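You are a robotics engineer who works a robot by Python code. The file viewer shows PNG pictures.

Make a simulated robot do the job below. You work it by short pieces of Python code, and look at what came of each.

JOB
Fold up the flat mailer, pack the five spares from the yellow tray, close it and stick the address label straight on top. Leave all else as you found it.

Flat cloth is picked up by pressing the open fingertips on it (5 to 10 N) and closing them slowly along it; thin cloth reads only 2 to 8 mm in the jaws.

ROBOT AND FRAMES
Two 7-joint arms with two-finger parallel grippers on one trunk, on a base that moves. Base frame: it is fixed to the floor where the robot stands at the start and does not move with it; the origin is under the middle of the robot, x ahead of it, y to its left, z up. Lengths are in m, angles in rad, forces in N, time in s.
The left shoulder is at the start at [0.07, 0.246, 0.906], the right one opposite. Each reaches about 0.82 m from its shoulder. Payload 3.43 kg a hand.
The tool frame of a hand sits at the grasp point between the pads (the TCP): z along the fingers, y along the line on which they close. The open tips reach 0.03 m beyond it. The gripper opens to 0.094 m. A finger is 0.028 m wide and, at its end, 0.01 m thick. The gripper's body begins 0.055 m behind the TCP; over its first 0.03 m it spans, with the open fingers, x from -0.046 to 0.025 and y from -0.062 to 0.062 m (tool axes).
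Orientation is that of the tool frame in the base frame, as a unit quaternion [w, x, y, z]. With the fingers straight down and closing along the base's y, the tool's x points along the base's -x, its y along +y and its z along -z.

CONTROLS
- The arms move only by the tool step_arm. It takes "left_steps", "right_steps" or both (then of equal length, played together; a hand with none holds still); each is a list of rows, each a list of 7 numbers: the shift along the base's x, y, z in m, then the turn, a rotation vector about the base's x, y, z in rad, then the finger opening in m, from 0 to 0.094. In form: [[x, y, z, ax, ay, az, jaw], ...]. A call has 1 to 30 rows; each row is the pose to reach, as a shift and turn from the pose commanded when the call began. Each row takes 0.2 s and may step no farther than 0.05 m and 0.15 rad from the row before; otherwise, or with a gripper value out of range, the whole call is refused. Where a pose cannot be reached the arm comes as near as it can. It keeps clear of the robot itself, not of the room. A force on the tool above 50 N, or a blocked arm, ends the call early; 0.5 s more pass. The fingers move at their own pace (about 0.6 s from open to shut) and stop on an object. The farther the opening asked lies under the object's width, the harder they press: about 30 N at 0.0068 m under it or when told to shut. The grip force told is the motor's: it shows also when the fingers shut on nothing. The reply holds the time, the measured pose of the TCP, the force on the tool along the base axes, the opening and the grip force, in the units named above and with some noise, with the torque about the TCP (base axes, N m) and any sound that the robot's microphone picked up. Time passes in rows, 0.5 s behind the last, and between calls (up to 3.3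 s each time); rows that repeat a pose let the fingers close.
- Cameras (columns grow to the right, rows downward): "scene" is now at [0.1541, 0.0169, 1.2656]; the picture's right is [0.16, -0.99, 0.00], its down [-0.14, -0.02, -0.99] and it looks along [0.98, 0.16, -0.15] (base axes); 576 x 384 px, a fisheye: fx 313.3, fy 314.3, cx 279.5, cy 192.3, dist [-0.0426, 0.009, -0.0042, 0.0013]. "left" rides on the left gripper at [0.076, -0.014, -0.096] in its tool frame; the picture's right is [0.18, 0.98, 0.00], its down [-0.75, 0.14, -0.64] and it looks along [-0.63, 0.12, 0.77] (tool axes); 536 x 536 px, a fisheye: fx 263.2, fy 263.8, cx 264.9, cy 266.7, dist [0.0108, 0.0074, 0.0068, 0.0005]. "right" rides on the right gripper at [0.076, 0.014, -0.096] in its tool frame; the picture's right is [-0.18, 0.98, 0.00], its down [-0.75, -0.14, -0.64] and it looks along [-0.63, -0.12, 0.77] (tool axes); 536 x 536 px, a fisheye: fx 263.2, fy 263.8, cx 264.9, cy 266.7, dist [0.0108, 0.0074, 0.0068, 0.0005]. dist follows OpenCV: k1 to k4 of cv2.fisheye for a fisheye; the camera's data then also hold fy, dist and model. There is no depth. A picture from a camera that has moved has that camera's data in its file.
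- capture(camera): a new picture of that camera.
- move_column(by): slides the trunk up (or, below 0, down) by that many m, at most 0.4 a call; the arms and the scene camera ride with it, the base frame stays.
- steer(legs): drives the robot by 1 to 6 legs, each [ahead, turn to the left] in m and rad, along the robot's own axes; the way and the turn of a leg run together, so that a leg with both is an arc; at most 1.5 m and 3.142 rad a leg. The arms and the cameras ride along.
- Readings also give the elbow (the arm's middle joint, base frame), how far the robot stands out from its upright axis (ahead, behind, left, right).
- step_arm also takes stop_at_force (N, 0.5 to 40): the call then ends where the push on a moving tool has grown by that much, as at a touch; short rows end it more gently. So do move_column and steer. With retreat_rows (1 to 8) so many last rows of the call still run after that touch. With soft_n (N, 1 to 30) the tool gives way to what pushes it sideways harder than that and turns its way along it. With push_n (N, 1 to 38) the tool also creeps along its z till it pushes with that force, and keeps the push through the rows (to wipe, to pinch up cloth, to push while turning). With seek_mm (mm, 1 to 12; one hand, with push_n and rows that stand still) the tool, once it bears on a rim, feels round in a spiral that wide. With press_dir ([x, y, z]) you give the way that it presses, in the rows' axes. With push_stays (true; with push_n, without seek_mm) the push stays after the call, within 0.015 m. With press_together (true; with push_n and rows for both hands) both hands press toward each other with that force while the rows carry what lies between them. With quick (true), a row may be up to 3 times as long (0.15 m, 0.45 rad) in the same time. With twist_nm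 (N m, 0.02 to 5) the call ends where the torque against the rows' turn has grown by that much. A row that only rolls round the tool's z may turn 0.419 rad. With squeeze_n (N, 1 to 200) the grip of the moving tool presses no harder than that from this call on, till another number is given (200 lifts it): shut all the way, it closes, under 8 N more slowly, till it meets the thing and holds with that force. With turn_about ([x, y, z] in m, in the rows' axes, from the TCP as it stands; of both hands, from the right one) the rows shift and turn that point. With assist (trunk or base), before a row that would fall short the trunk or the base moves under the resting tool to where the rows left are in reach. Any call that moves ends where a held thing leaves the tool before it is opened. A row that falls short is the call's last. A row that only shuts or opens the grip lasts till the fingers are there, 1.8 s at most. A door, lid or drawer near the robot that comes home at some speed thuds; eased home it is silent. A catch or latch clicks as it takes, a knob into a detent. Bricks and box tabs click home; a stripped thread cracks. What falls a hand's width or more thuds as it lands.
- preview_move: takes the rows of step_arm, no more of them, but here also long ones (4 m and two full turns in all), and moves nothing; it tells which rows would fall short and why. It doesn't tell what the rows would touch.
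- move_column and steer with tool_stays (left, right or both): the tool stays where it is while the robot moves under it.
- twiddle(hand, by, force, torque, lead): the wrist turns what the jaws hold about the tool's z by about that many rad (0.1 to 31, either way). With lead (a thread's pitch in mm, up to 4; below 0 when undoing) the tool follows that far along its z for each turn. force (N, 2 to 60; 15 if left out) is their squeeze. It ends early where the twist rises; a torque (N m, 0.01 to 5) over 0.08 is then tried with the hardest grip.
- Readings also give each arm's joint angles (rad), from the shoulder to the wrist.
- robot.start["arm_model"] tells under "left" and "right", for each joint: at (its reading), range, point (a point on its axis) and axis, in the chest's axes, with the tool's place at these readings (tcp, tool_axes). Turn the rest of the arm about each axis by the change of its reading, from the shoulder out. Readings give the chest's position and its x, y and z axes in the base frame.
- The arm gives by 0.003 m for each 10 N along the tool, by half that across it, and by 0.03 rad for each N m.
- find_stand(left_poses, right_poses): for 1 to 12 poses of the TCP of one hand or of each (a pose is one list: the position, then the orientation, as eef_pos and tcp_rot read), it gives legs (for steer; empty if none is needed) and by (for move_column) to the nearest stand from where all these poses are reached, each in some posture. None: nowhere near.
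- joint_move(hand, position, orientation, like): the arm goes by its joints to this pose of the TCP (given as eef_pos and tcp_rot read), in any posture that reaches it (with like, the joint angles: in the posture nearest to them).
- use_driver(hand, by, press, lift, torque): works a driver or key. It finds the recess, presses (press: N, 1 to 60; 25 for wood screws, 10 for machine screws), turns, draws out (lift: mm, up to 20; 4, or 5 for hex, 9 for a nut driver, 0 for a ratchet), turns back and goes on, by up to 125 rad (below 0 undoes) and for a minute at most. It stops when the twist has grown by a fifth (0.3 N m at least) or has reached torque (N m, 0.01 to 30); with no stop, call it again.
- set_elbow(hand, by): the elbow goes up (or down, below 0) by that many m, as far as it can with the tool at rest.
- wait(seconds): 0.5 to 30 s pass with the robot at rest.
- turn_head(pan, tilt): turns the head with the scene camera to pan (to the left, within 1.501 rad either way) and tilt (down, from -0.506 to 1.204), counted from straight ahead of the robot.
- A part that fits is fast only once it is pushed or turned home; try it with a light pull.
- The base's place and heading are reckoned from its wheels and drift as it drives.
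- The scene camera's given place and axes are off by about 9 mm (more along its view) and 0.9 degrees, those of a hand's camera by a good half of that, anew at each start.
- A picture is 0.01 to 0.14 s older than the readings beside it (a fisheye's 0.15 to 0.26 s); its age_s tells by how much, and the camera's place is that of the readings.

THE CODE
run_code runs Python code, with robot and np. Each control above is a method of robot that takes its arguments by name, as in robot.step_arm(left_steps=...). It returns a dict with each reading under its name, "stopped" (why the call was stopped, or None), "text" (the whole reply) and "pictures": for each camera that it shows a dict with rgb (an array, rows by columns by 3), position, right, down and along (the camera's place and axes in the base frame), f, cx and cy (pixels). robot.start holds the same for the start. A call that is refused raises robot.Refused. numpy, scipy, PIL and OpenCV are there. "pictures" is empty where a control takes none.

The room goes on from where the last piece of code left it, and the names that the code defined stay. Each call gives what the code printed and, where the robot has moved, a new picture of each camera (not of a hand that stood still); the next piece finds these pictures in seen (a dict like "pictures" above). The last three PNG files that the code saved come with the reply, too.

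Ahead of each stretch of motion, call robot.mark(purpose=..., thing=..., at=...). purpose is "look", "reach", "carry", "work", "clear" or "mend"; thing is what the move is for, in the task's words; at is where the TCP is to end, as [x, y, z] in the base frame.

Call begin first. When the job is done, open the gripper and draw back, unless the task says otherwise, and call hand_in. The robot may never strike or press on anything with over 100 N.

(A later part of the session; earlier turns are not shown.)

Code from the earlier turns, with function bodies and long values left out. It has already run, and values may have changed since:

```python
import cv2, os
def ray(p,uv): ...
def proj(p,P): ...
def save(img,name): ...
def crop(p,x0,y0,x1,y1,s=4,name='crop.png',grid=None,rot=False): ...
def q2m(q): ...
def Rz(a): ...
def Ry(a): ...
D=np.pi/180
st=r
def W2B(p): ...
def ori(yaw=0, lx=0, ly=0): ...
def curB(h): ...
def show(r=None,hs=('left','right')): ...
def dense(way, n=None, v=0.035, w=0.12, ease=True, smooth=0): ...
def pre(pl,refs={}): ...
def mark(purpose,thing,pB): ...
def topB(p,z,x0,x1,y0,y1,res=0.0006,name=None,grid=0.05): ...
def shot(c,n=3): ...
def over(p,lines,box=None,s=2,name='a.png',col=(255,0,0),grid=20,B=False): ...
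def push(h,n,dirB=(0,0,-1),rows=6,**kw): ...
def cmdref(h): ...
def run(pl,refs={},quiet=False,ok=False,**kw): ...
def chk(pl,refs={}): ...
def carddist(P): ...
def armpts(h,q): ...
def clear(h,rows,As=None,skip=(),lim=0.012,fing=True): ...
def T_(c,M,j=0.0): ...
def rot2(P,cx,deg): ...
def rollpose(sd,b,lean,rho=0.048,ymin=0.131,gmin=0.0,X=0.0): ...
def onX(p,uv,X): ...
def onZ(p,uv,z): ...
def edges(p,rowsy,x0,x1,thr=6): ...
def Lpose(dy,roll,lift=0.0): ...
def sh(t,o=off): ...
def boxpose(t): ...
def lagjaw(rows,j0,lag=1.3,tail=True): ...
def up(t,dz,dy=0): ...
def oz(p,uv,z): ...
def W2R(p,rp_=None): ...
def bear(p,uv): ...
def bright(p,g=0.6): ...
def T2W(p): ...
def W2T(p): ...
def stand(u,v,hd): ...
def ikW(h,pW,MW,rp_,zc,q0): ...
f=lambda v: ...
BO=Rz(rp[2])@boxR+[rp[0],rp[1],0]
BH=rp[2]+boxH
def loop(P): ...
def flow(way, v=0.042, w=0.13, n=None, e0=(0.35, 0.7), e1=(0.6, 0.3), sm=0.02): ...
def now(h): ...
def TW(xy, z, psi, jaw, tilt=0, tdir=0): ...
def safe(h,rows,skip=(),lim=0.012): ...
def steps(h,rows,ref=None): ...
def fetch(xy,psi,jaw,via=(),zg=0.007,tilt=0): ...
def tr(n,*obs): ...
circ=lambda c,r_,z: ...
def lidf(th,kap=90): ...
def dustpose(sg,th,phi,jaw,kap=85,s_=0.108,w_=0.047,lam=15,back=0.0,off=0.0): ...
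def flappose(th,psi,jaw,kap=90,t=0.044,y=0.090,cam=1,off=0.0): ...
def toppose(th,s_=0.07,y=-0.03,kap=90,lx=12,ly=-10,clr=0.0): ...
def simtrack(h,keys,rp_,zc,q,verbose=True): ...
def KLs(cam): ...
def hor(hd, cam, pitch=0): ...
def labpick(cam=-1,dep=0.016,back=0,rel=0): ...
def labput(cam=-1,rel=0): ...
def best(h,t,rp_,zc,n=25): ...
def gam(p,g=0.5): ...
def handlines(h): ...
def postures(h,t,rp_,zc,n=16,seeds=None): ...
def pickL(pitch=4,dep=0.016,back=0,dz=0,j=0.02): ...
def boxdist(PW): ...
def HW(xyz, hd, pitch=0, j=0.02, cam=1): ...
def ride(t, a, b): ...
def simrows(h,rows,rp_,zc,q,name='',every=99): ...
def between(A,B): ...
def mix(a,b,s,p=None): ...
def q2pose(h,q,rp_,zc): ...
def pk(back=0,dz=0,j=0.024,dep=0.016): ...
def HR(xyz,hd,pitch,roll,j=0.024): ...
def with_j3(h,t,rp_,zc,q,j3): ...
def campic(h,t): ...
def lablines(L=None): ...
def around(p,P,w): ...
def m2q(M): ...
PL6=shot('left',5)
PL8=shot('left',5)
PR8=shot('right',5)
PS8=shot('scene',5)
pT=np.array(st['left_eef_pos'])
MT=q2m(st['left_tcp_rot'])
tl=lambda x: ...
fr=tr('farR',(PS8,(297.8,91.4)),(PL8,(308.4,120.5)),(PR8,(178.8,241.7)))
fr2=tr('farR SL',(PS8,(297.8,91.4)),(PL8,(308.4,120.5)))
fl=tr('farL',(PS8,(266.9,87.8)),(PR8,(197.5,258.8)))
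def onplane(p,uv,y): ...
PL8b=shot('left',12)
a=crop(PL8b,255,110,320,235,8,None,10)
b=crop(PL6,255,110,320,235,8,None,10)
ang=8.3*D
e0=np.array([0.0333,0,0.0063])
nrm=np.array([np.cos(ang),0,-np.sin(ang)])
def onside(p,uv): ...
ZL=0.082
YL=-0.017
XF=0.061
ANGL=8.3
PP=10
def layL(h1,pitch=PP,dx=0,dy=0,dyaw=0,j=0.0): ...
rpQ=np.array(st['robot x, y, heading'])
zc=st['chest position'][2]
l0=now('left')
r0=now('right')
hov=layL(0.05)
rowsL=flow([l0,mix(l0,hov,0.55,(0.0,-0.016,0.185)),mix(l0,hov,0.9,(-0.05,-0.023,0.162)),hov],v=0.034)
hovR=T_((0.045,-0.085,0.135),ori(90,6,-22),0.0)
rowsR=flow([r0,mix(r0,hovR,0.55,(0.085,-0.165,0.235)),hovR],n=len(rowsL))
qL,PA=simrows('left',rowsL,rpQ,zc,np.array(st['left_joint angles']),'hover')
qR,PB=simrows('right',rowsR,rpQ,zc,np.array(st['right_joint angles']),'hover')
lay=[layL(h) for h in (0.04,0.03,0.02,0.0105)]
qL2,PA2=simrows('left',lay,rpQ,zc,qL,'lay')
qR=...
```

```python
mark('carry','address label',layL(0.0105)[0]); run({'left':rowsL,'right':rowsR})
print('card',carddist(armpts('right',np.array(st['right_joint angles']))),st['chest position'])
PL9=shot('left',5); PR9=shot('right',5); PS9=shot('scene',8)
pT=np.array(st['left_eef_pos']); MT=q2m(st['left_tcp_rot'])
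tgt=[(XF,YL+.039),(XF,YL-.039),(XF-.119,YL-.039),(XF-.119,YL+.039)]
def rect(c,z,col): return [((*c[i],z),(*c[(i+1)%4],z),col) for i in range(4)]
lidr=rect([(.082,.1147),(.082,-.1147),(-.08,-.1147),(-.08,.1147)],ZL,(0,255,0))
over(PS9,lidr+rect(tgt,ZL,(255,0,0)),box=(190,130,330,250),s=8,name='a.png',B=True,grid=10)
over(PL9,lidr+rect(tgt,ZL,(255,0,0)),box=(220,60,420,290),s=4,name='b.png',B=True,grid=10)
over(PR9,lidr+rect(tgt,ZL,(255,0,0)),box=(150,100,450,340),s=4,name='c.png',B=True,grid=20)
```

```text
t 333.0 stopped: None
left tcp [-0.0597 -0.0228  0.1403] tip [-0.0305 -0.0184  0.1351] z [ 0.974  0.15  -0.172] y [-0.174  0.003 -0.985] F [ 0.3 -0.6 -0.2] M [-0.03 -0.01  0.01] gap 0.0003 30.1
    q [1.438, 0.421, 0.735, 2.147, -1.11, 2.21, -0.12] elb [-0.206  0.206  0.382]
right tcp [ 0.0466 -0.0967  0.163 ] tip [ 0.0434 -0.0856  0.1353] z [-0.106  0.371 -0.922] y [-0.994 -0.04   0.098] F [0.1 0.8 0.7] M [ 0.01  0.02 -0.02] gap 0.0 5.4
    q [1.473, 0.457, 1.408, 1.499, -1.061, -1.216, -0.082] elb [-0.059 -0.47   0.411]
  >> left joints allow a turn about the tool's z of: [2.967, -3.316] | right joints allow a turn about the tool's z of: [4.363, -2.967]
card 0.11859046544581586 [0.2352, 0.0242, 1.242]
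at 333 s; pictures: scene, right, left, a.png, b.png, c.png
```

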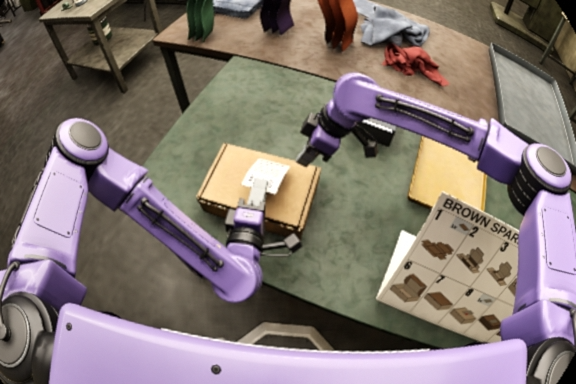

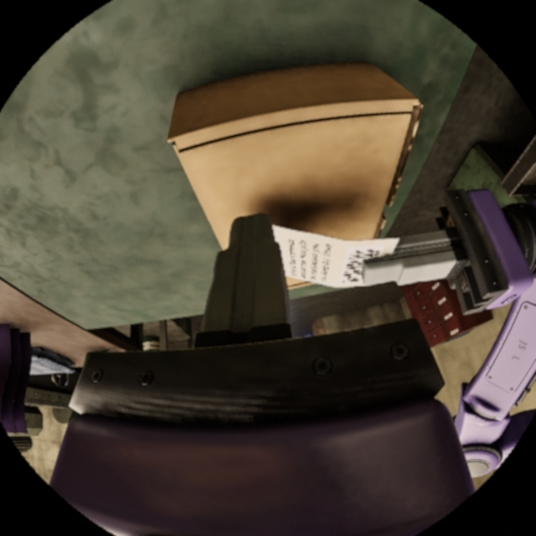

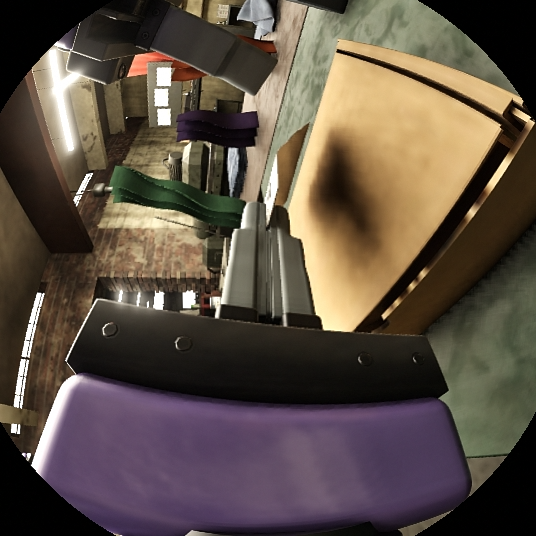

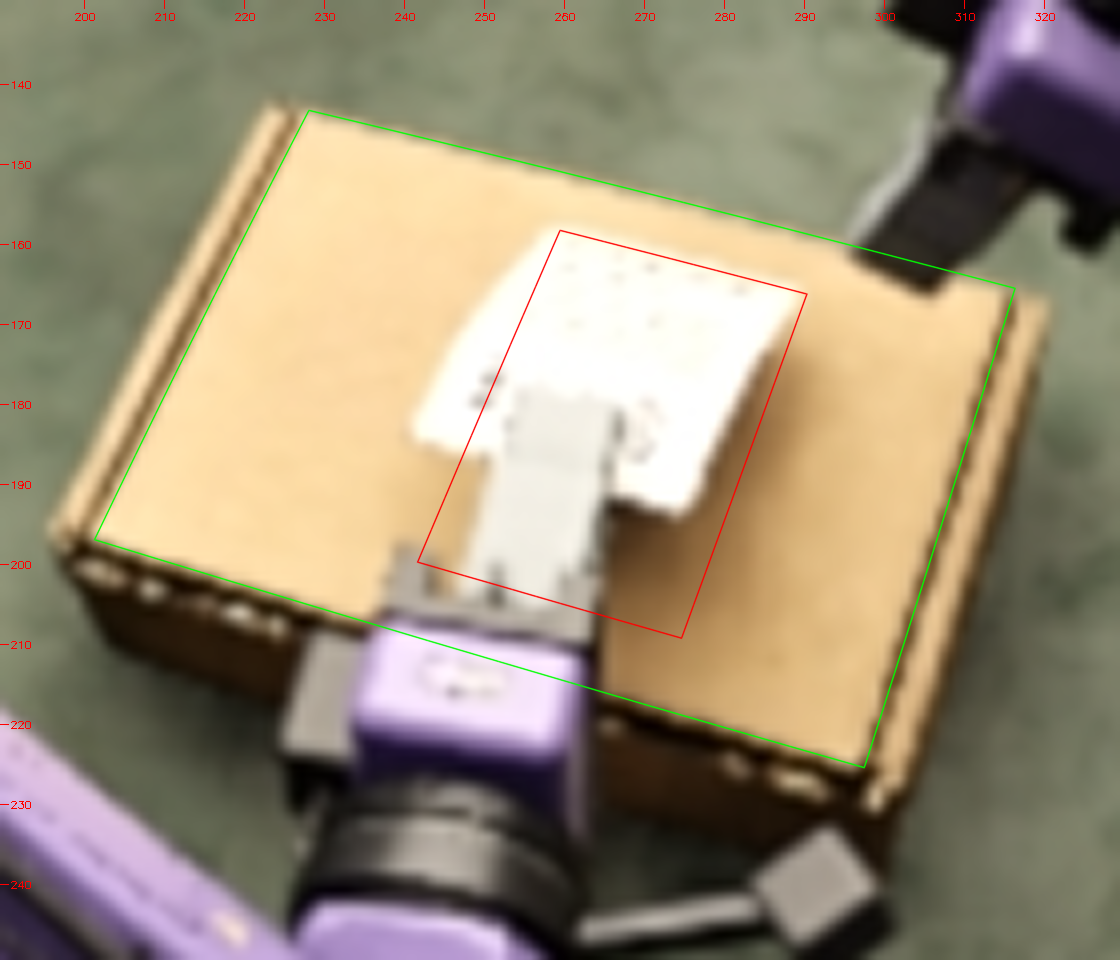

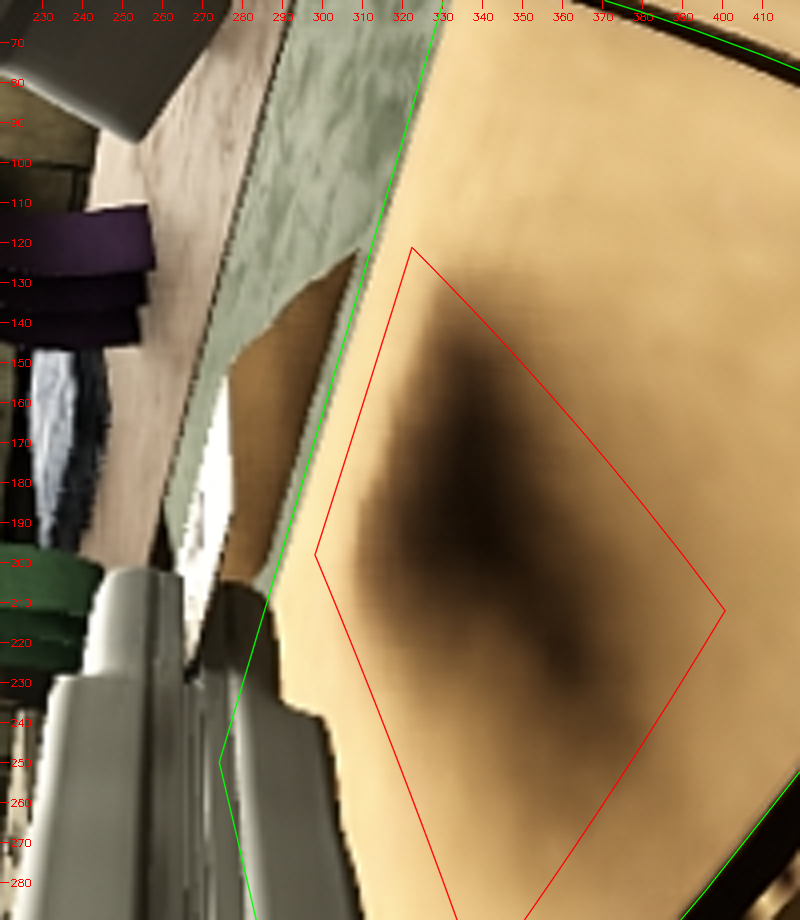

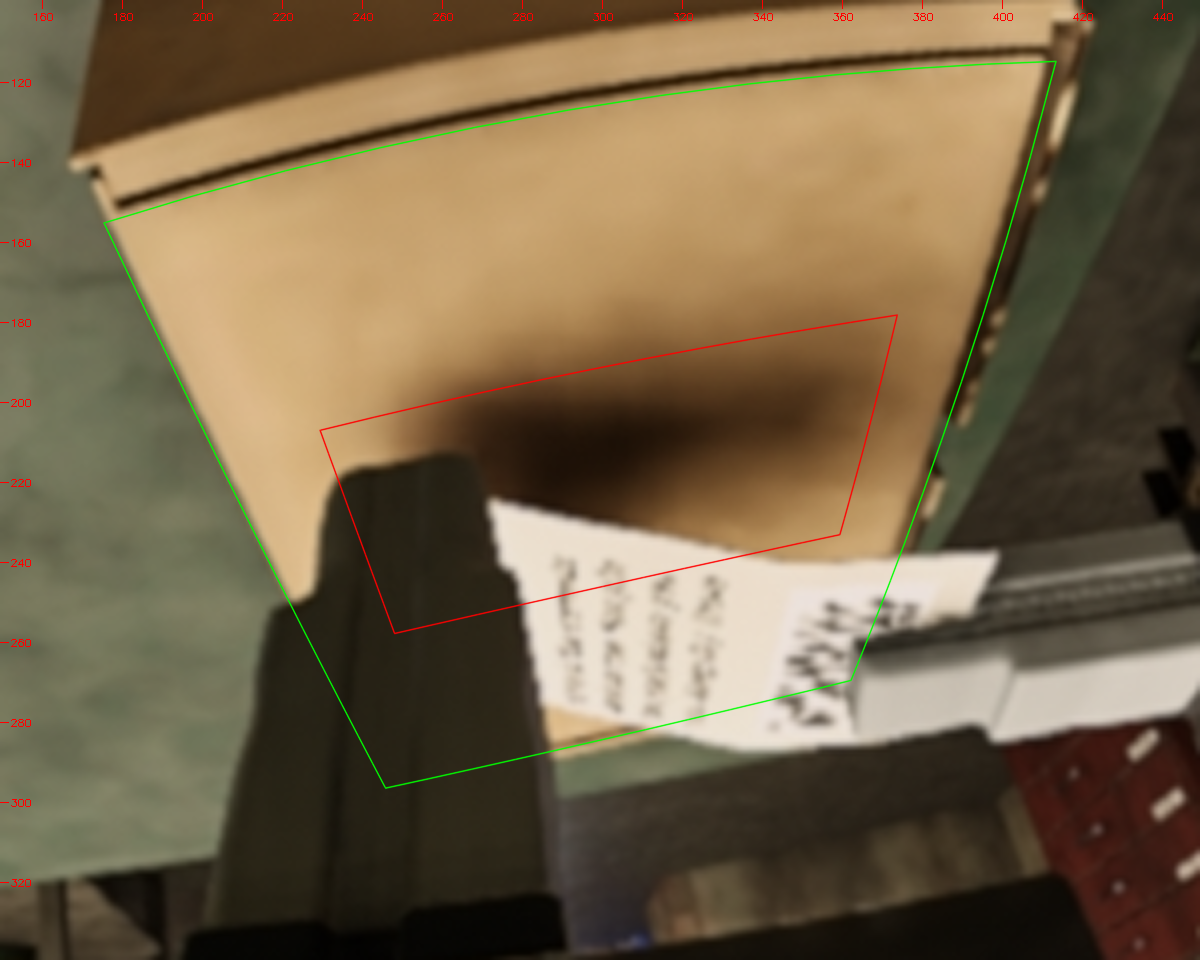

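```python
def blue(p):
    q=dict(p); b=p['rgb'][...,2].astype(float); q['rgb']=np.repeat(np.clip((b-120)*2,0,255).astype(np.uint8)[...,None],3,2); return q
ims=[]
for z in (0.0955,0.138):
    im=topB(blue(PS9),z,-0.08,0.10,-0.09,0.06,res=0.00025,grid=0.02)
    for y in (YL-.039,YL+.039): c=int((0.06-y)/0.00025); cv2.line(im,(c,0),(c,im.shape[0]),(0,160,0),1)
    ims.append(im)
save(np.hstack(ims),'a.png')
print('nearR',W2B(tr('nearR',(PS9,(275,194.5)),(PL9,(277.5,185)),(PR9,(399,237.3)))))
print('nearL',W2B(tr('nearL',(PS9,(240.7,184)),(PR9,(382,283)))))
print('kinkR',W2B(tr('kinkR',(PL9,(277,151)),(PR9,(343,239.5)))))
print('farR',W2B(tr('farR',(PS9,(289.5,165.3)),(PL9,(309,121)))))
```

```text
nearR [0.6536 0.1514 0.9415] h 0.1409 [[0.3, -0.6], [1.1, 2.4], [0.9, -0.6]]
nearR [-0.0519 -0.0567  0.1409]
nearL [0.6532 0.2252 0.9455] h 0.1449 [[0.3, 1.0], [-1.3, 1.9]]
nearL [-0.0554  0.0169  0.1449]
kinkR [0.6939 0.1514 0.9337] h 0.1331 [[1.0, -0.4], [0.2, 0.8]]
kinkR [-0.0116 -0.0551  0.1331]
farR [0.7593 0.1479 0.8965] h 0.0959 [[0.0, 0.0], [-0.0, 0.1]]
farR [ 0.0539 -0.0559  0.0959]
at 333 s; pictures: a.png
```

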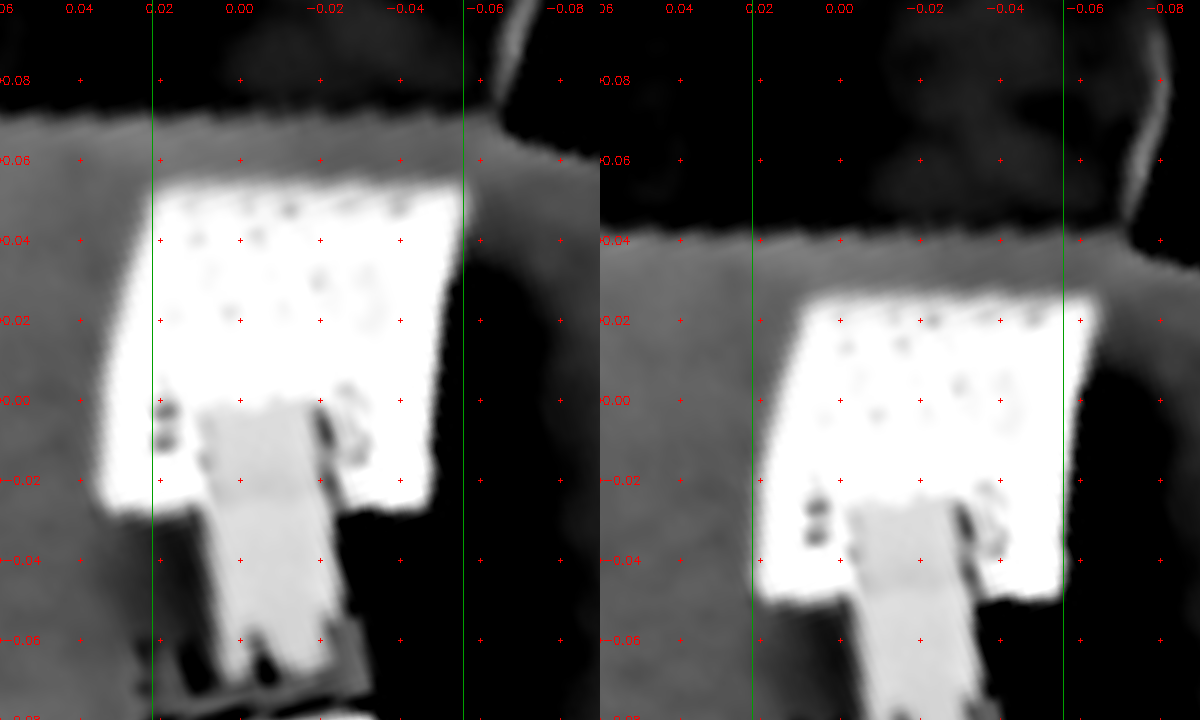

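```python
l0=now('left'); r0=now('right')
rowsL=[layL(h) for h in (0.0445,0.038,0.031,0.024,0.0175,0.0125,0.0095)]
MR=ori(90,2,-14)
def prs(X,z,Y=YL+0.010): return T_((X,Y,z),MR,0.0)
rowsR=flow([r0,mix(r0,prs(0.039,0.10),0.6,prs(0.041,0.127,-0.035)[0]),prs(0.039,0.10)],n=len(rowsL))
qR,PB=simrows('right',rowsR,rpQ,zc,np.array(st['right_joint angles']),'over'); qL,PA=simrows('left',rowsL,rpQ,zc,np.array(st['left_joint angles']),'lay')
simrows('right',dense([prs(0.039,0.10),prs(0.039,0.083),prs(-0.04,0.083)]),rpQ,zc,qR,'press')
print(between(PA,PB),steps('left',rowsL),steps('right',rowsR))
pl={'left':rowsL,'right':rowsR}; chk(pl)
mark('carry','address label',rowsL[-1][0]); run(pl)
print('card',carddist(armpts('right',np.array(st['right_joint angles']))))
PL10=shot('left',5); PR10=shot('right',5); PS10=shot('scene',8)
over(PS10,lidr+rect(tgt,ZL,(255,0,0)),box=(190,130,330,250),s=8,name='a.png',B=True,grid=10)
crop(PL10,200,60,400,290,4,'b.png',10); crop(PR10,130,80,470,340,3,'c.png',20)
```

```text
over right 7 q [ 1.47  0.09  1.33  1.19 -1.12 -1.27  0.05] arm-card 0.119 arm-box 0.230 hand-card 0.145 hand-box 0.013 ikerr 0.0001 elb [ 0.63 -0.16  1.2 ]
lay left 7 q [ 1.35  0.37  0.7   2.04 -1.16  2.23 -0.08] arm-card 0.325 arm-box 0.170 hand-card 0.216 hand-box 0.002 ikerr 0.0001 elb [0.51 0.41 1.16]
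press right 4 q [ 1.5   0.13  1.25  1.48 -1.26 -1.16  0.3 ] arm-card 0.126 arm-box 0.213 hand-card 0.218 hand-box 0.000 ikerr 0.0000 elb [ 0.63 -0.17  1.21]
0.06097484565737566 (np.float64(0.007729705369287284), 0.006301227707445739) (np.float64(0.018651554178552812), 0.03239413811711273)
t 334.9 stopped: None
left tcp [-0.0679 -0.0253  0.1015] tip [-0.0387 -0.0212  0.0963] z [ 0.975  0.137 -0.173] y [-0.174 -0.004 -0.985] F [-0.   0.3  0.1] M [-0.03  0.02 -0.02] gap 0.0003 29.9
    q [1.351, 0.375, 0.695, 2.044, -1.161, 2.213, -0.059] elb [-0.208  0.197  0.358]
right tcp [ 0.0401 -0.0128  0.1288] tip [ 0.0391 -0.0055  0.0997] z [-0.034  0.243 -0.969] y [-0.999 -0.013  0.032] F [ 0.3 -0.1 -0.3] M [-0.02 -0.    0.  ] gap 0.0 5.4
    q [1.461, 0.087, 1.337, 1.175, -1.119, -1.269, 0.045] elb [-0.067 -0.365  0.403]
  >> left joints allow a turn about the tool's z of: [3.665, -3.142] | right joints allow a turn about the tool's z of: [3.665, -3.142]
card 0.13363557104731397
at 335 s; pictures: scene, right, left, a.png, b.png, c.png
```

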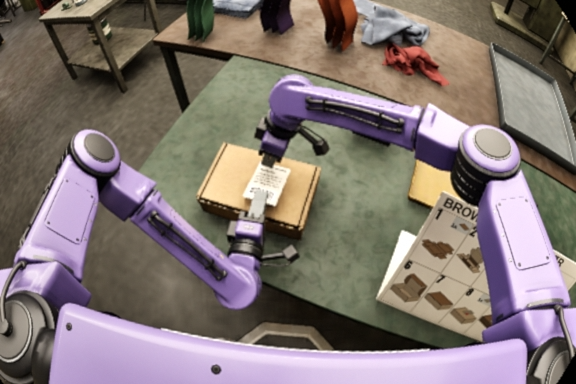

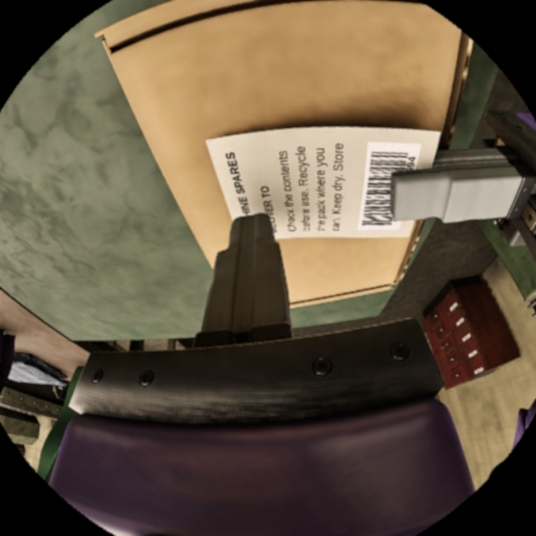

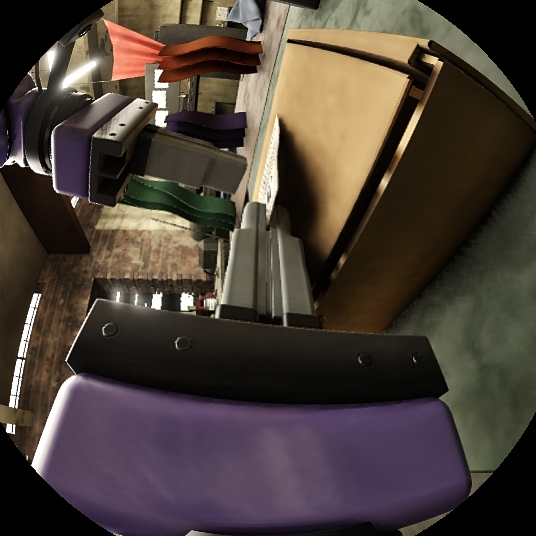

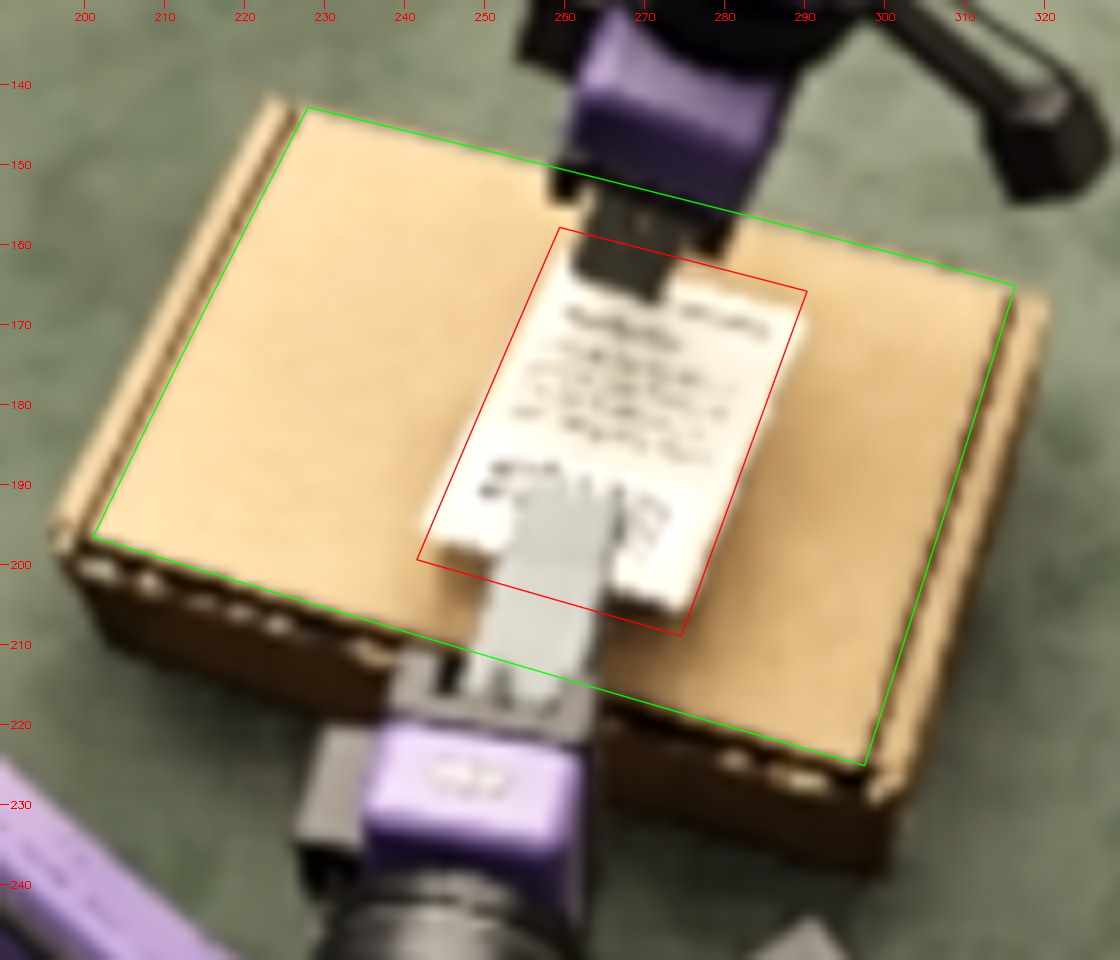

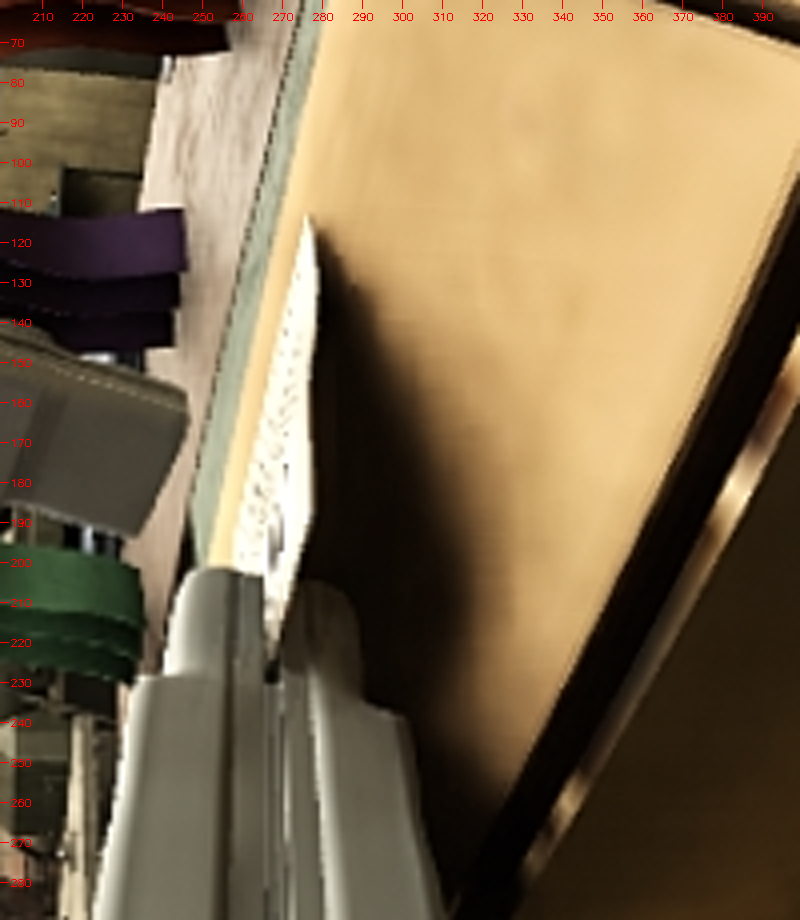

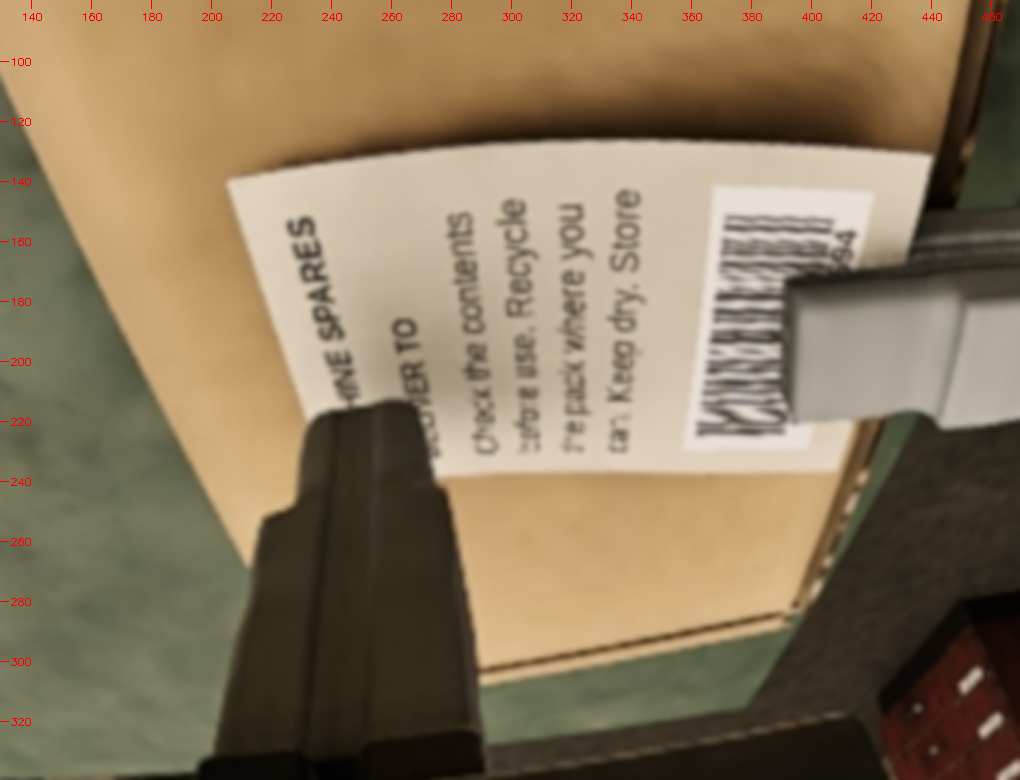

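```python
im=topB(PR10,0.0815,-0.10,0.10,-0.135,0.135,res=0.00025,name='a.png',grid=0.02)
def edgeX(p,z,X0,ys,w=0.006,ch=2,sign=1):
    out=[]
    for y in ys:
        xs=np.arange(X0-w,X0+w,0.0001); uv=proj(p,np.c_[xs,np.full(len(xs),y),np.full(len(xs),z)]@Rz(BH).T+BO).astype(np.float32)
        v=cv2.remap(p['rgb'].astype(np.float32),uv[None,:,0],uv[None,:,1],cv2.INTER_CUBIC)[0][:,ch]; g=np.convolve(np.gradient(v),np.hanning(15),'same')*sign; g[:8]=g[-8:]=0
        out.append(xs[np.argmax(g)])
    k=np.polyfit(ys,out,1); return round(-np.arctan(k[0])/D,2),round(float(np.polyval(k,np.mean(ys))),4),round(float(np.std(np.polyval(k,ys)-out)),5)
print('label far edge',edgeX(PR10,0.0815,0.056,np.linspace(-0.054,-0.005,15),sign=-1))
print('lid far edge',edgeX(PR10,0.0815,0.080,np.linspace(-0.10,0.02,25),ch=0,sign=-1))
```

```text
label far edge (np.float64(-0.65), 0.0536, 6e-05)
lid far edge (np.float64(-0.13), 0.0814, 5e-05)
at 335 s; pictures: a.png
```

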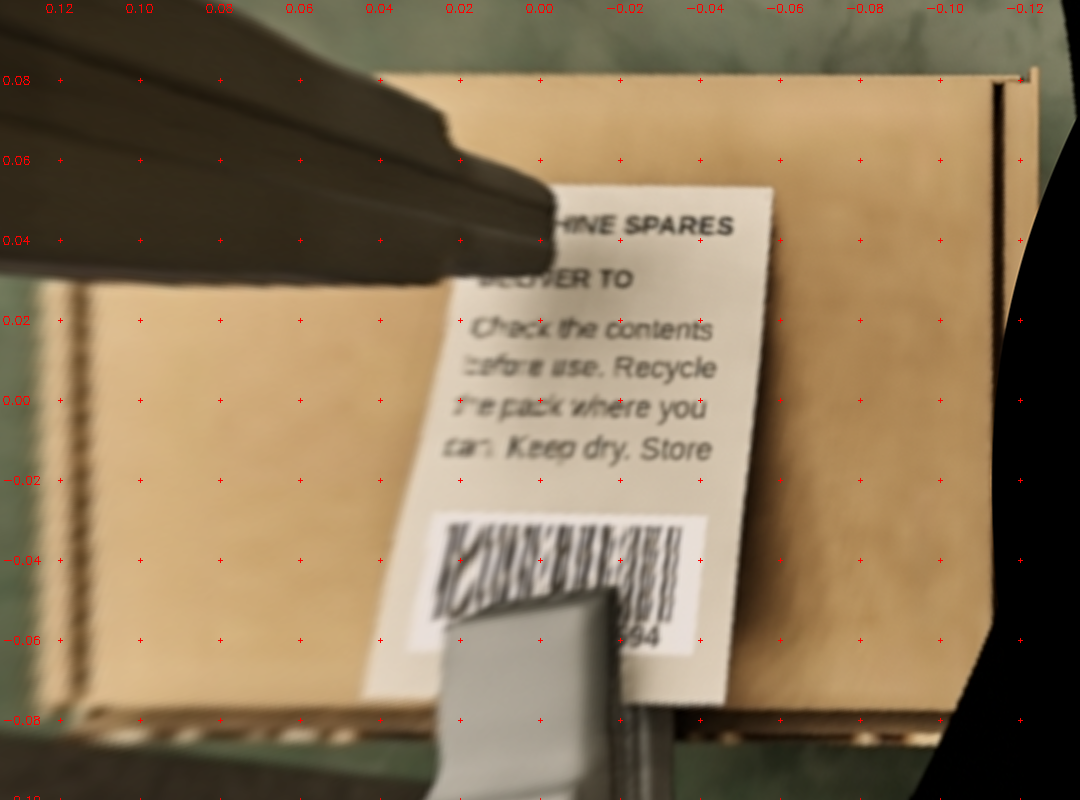

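```python
mark('work','address label',prs(0.038,0.085)[0])
r=push('right',7,rows=8,push_stays=True); show(r,('left',))
PL11=shot('left',5); crop(PL11,200,60,400,290,4,'b.png',10)
```

```text
t 336.7 stopped: None
right tcp [ 0.0406 -0.0135  0.113 ] tip [ 0.0396 -0.0061  0.0839] z [-0.031  0.246 -0.969] y [-0.999 -0.012  0.029] F [0.4 0.  8.7] M [-0.07  0.03 -0.02] gap 0.0 5.6
    q [1.435, 0.073, 1.318, 1.147, -1.136, -1.232, 0.019] elb [-0.067 -0.358  0.392]
  >> right joints allow a turn about the tool's z of: [3.665, -2.967]
t 336.7 stopped: None
left tcp [-0.0675 -0.0255  0.1018] tip [-0.0383 -0.0213  0.0967] z [ 0.975  0.139 -0.17 ] y [-0.172  0.    -0.985] F [ 3.3  0.1 -0.3] M [0.1  0.01 0.02] gap 0.0003 30.1
    q [1.351, 0.375, 0.696, 2.042, -1.157, 2.208, -0.058] elb [-0.208  0.199  0.356]
  >> right joints allow a turn about the tool's z of: [3.665, -2.967]
at 337 s; pictures: scene, right, b.png
```

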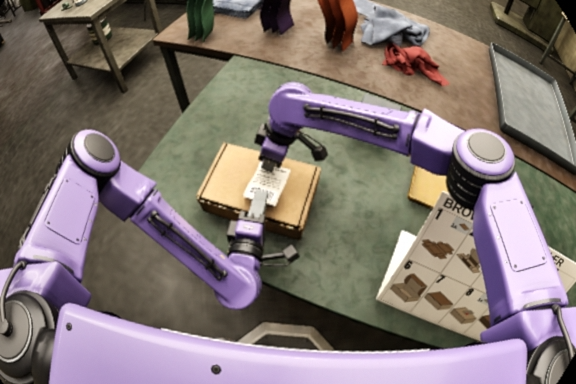

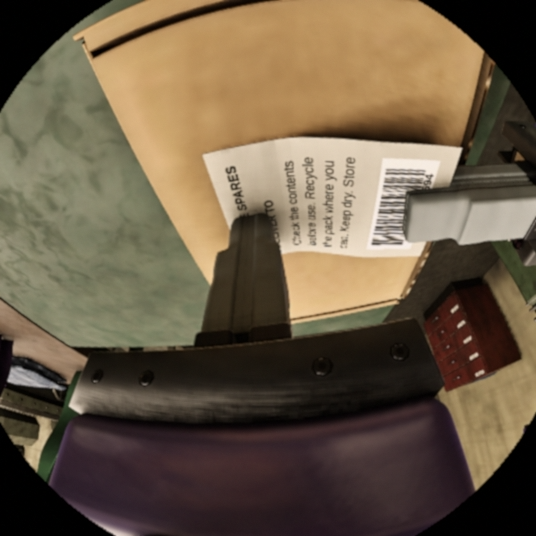

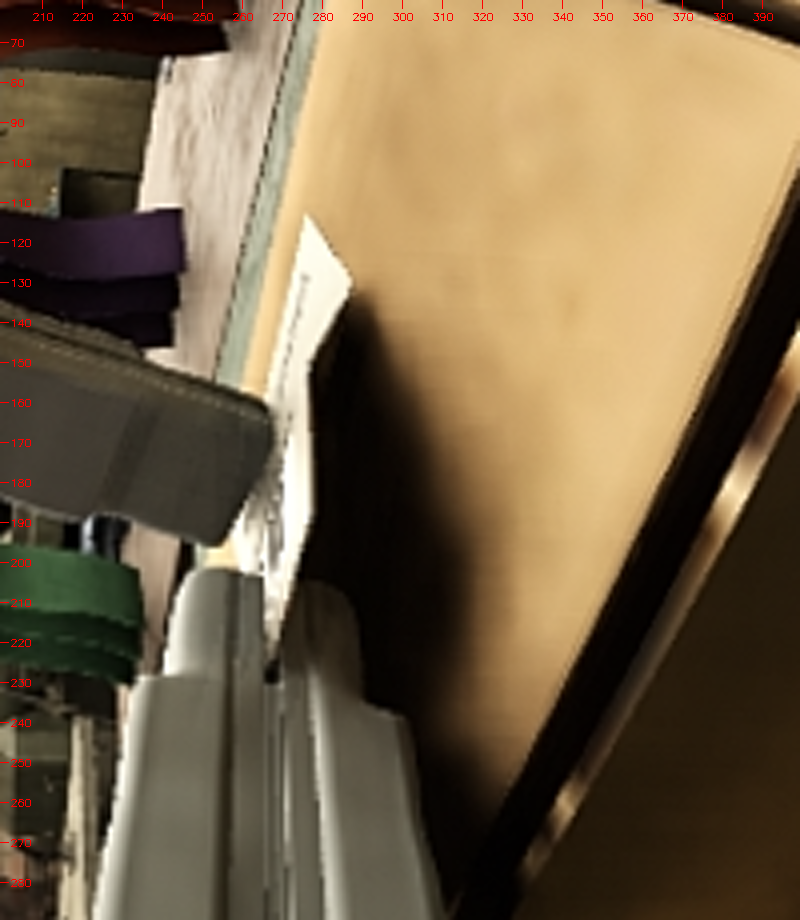

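```python
p0,M0_=curB('left'); z_=M0_[:,2]; dh=np.array([z_[0],z_[1],0]); dh/=np.linalg.norm(dh)
rows=[(p0+[0,0,0.0005],M0_,0.006),(p0+[0,0,0.001],M0_,0.006),(p0+[0,0,0.001],M0_,0.006)]+[(p0-dh*b+[0,0,z],M0_,j) for b,z,j in ((0.004,0.0012,0.006),(0.012,0.0016,0.006),(0.022,0.003,0.006),(0.034,0.006,0.006),(0.046,0.010,0.007),(0.052,0.013,0.01))]
simrows('left',rows,rpQ,zc,np.array(st['left_joint angles']),'out'); chk({'left':rows})
mark('clear','address label',rows[-1][0]); r=run({'left':rows}); show(r,('right',))
PL12=shot('left',5); PR12=shot('right',5); crop(PL12,200,60,400,290,4,'b.png',10)
im=topB(PR12,0.0815,-0.10,0.10,-0.135,0.135,res=0.00025,name='a.png',grid=0.02)
```

```text
out left 9 q [ 1.33  0.35  0.66  2.17 -1.41  2.53 -0.31] arm-card 0.325 arm-box 0.171 hand-card 0.214 hand-box 0.001 ikerr 0.0001 elb [0.51 0.4  1.15]
t 339.3 stopped: None
left tcp [-0.119  -0.0318  0.1139] tip [-0.0897 -0.0277  0.1087] z [ 0.975  0.138 -0.172] y [-0.173 -0.001 -0.985] F [0.3 0.3 0.3] M [ 0.01  0.02 -0.02] gap 0.0089 0.0
    q [1.314, 0.367, 0.66, 2.168, -1.405, 2.498, -0.29] elb [-0.212  0.195  0.35 ]
  >> left joints allow a turn about the tool's z of: [3.491, -3.316]
t 339.3 stopped: None
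right tcp [ 0.0406 -0.0135  0.1128] tip [ 0.0396 -0.0061  0.0837] z [-0.031  0.246 -0.969] y [-0.999 -0.012  0.029] F [0.8 0.2 7. ] M [-0.04 -0.01  0.  ] gap 0.0 5.8
    q [1.433, 0.072, 1.316, 1.143, -1.138, -1.23, 0.019] elb [-0.067 -0.36   0.395]
  >> left joints allow a turn about the tool's z of: [3.491, -3.316]
at 339 s; pictures: scene, left, b.png, a.png
```

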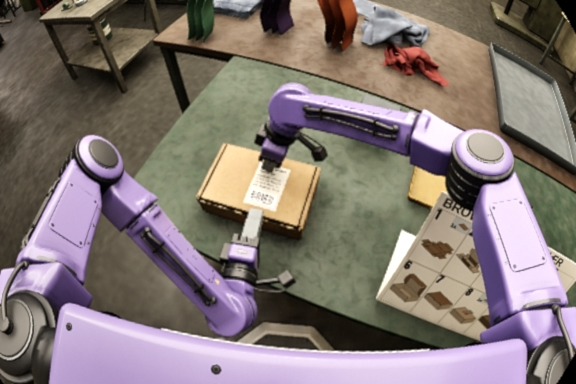

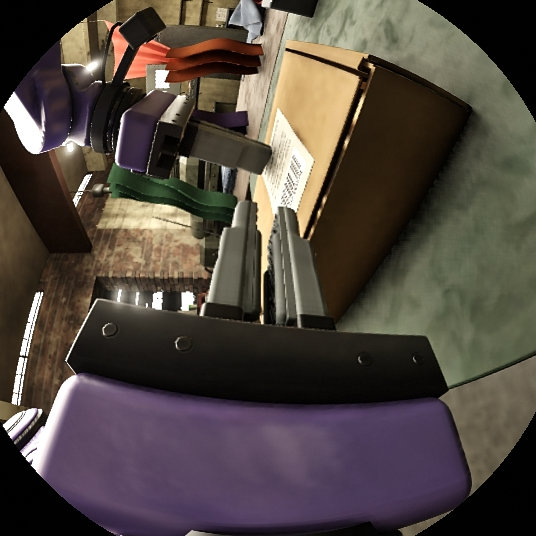

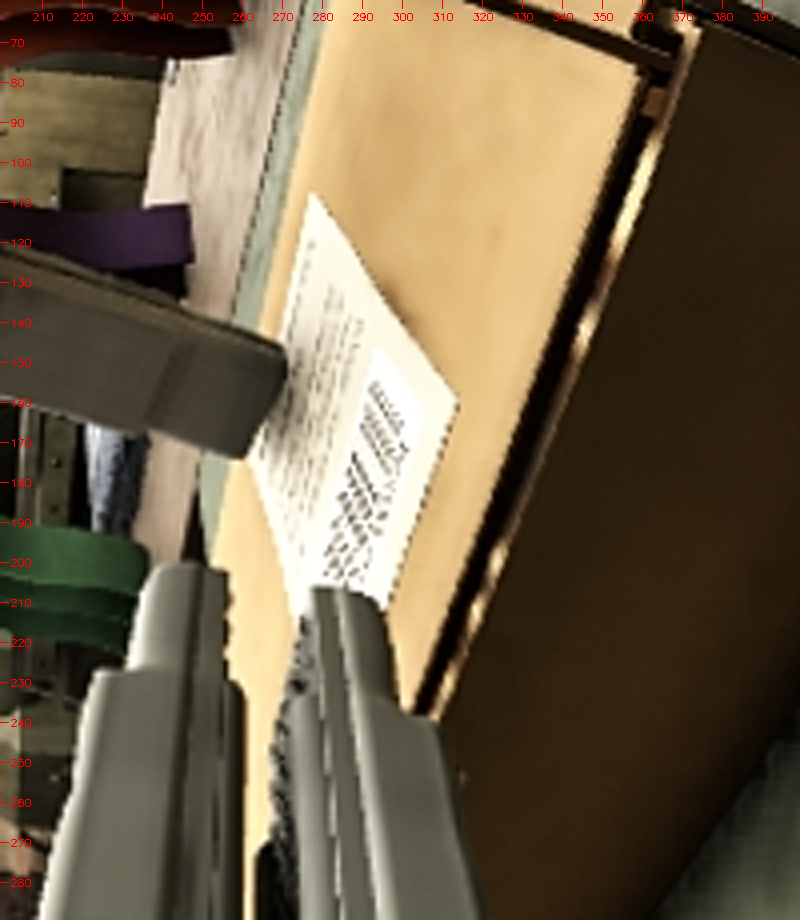

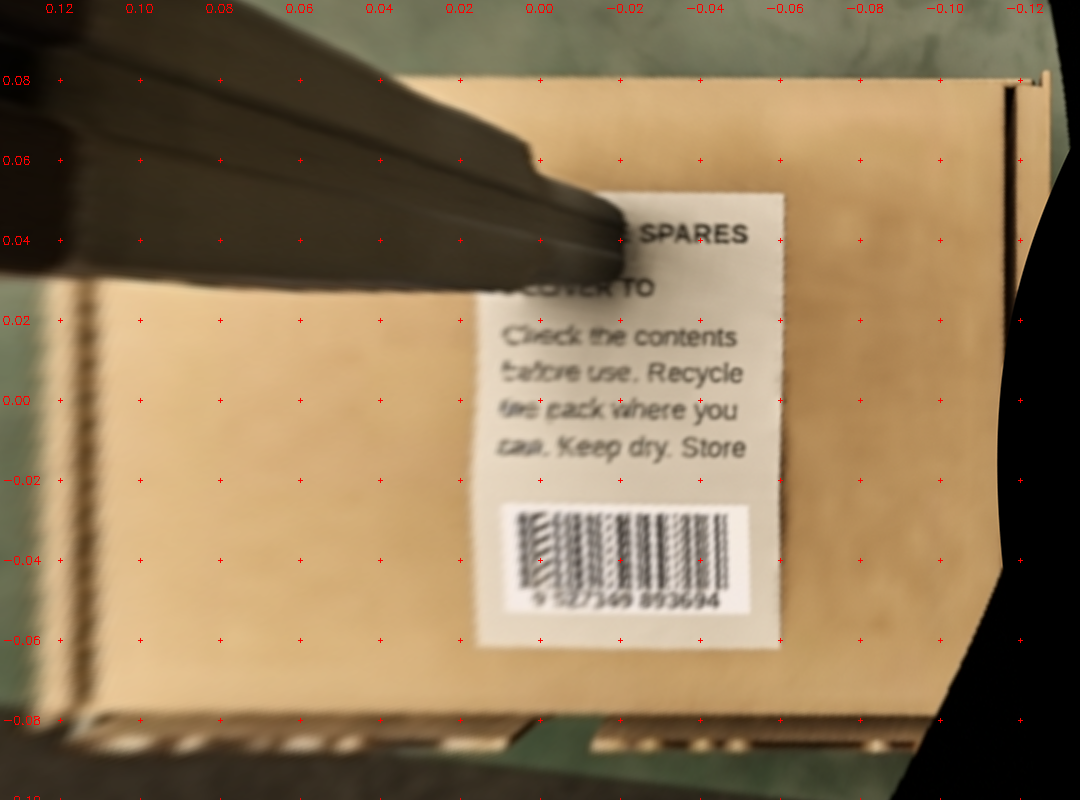

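```python
def dab(X,Y=YL+0.007,N=7):
    ref=cmdref('right'); c=ref[0]+ref[1][:,2]*.03; c0=curB('right'); c0=c0[0]+c0[1][:,2]*.03
    rows=[prs(c0[0],0.089,c0[1]),prs(c0[0]*.8+X*.2,0.095,c0[1]*.8+Y*.2),prs(c0[0]*.35+X*.65,0.096,c0[1]*.35+Y*.65),prs(X,0.093,Y),prs(X,0.088,Y)]
    mark('work','address label',prs(X,0.084,Y)[0]); run({'right':rows},refs={'right':ref},quiet=True)
    return push('right',N,rows=6)
dab(-0.003); PL13=shot('left',3); PR13=shot('right',3)
dab(-0.041); PL14=shot('left',5); PR14=shot('right',5)
save(np.hstack([crop(PL13,220,40,400,260,4,None,10),crop(PL14,220,40,400,260,4,None,10)]),'b.png')
im=topB(PR14,0.0805,-0.10,0.10,-0.135,0.135,res=0.00025,name='a.png',grid=0.02)
```

```text
t 342.1 stopped: None
right tcp [-0.0007 -0.0179  0.11  ] tip [-0.0018 -0.0106  0.0809] z [-0.036  0.244 -0.969] y [-0.999 -0.002  0.036] F [0.5 0.  6.9] M [-0.05 -0.04 -0.02] gap 0.0 5.6
    q [1.475, 0.119, 1.262, 1.337, -1.192, -1.173, 0.164] elb [-0.061 -0.375  0.406]
  >> right joints allow a turn about the tool's z of: [3.491, -3.142]
t 345.0 stopped: None
right tcp [-0.0404 -0.0167  0.1087] tip [-0.0413 -0.0097  0.0795] z [-0.033  0.234 -0.972] y [-0.999 -0.014  0.03 ] F [ 0.  -1.2  7.5] M [-0.06 -0.    0.  ] gap 0.0 5.6
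    q [1.52, 0.119, 1.213, 1.475, -1.239, -1.134, 0.29] elb [-0.062 -0.374  0.415]
  >> right joints allow a turn about the tool's z of: [3.491, -3.316]
at 345 s; pictures: scene, right, b.png, a.png
```

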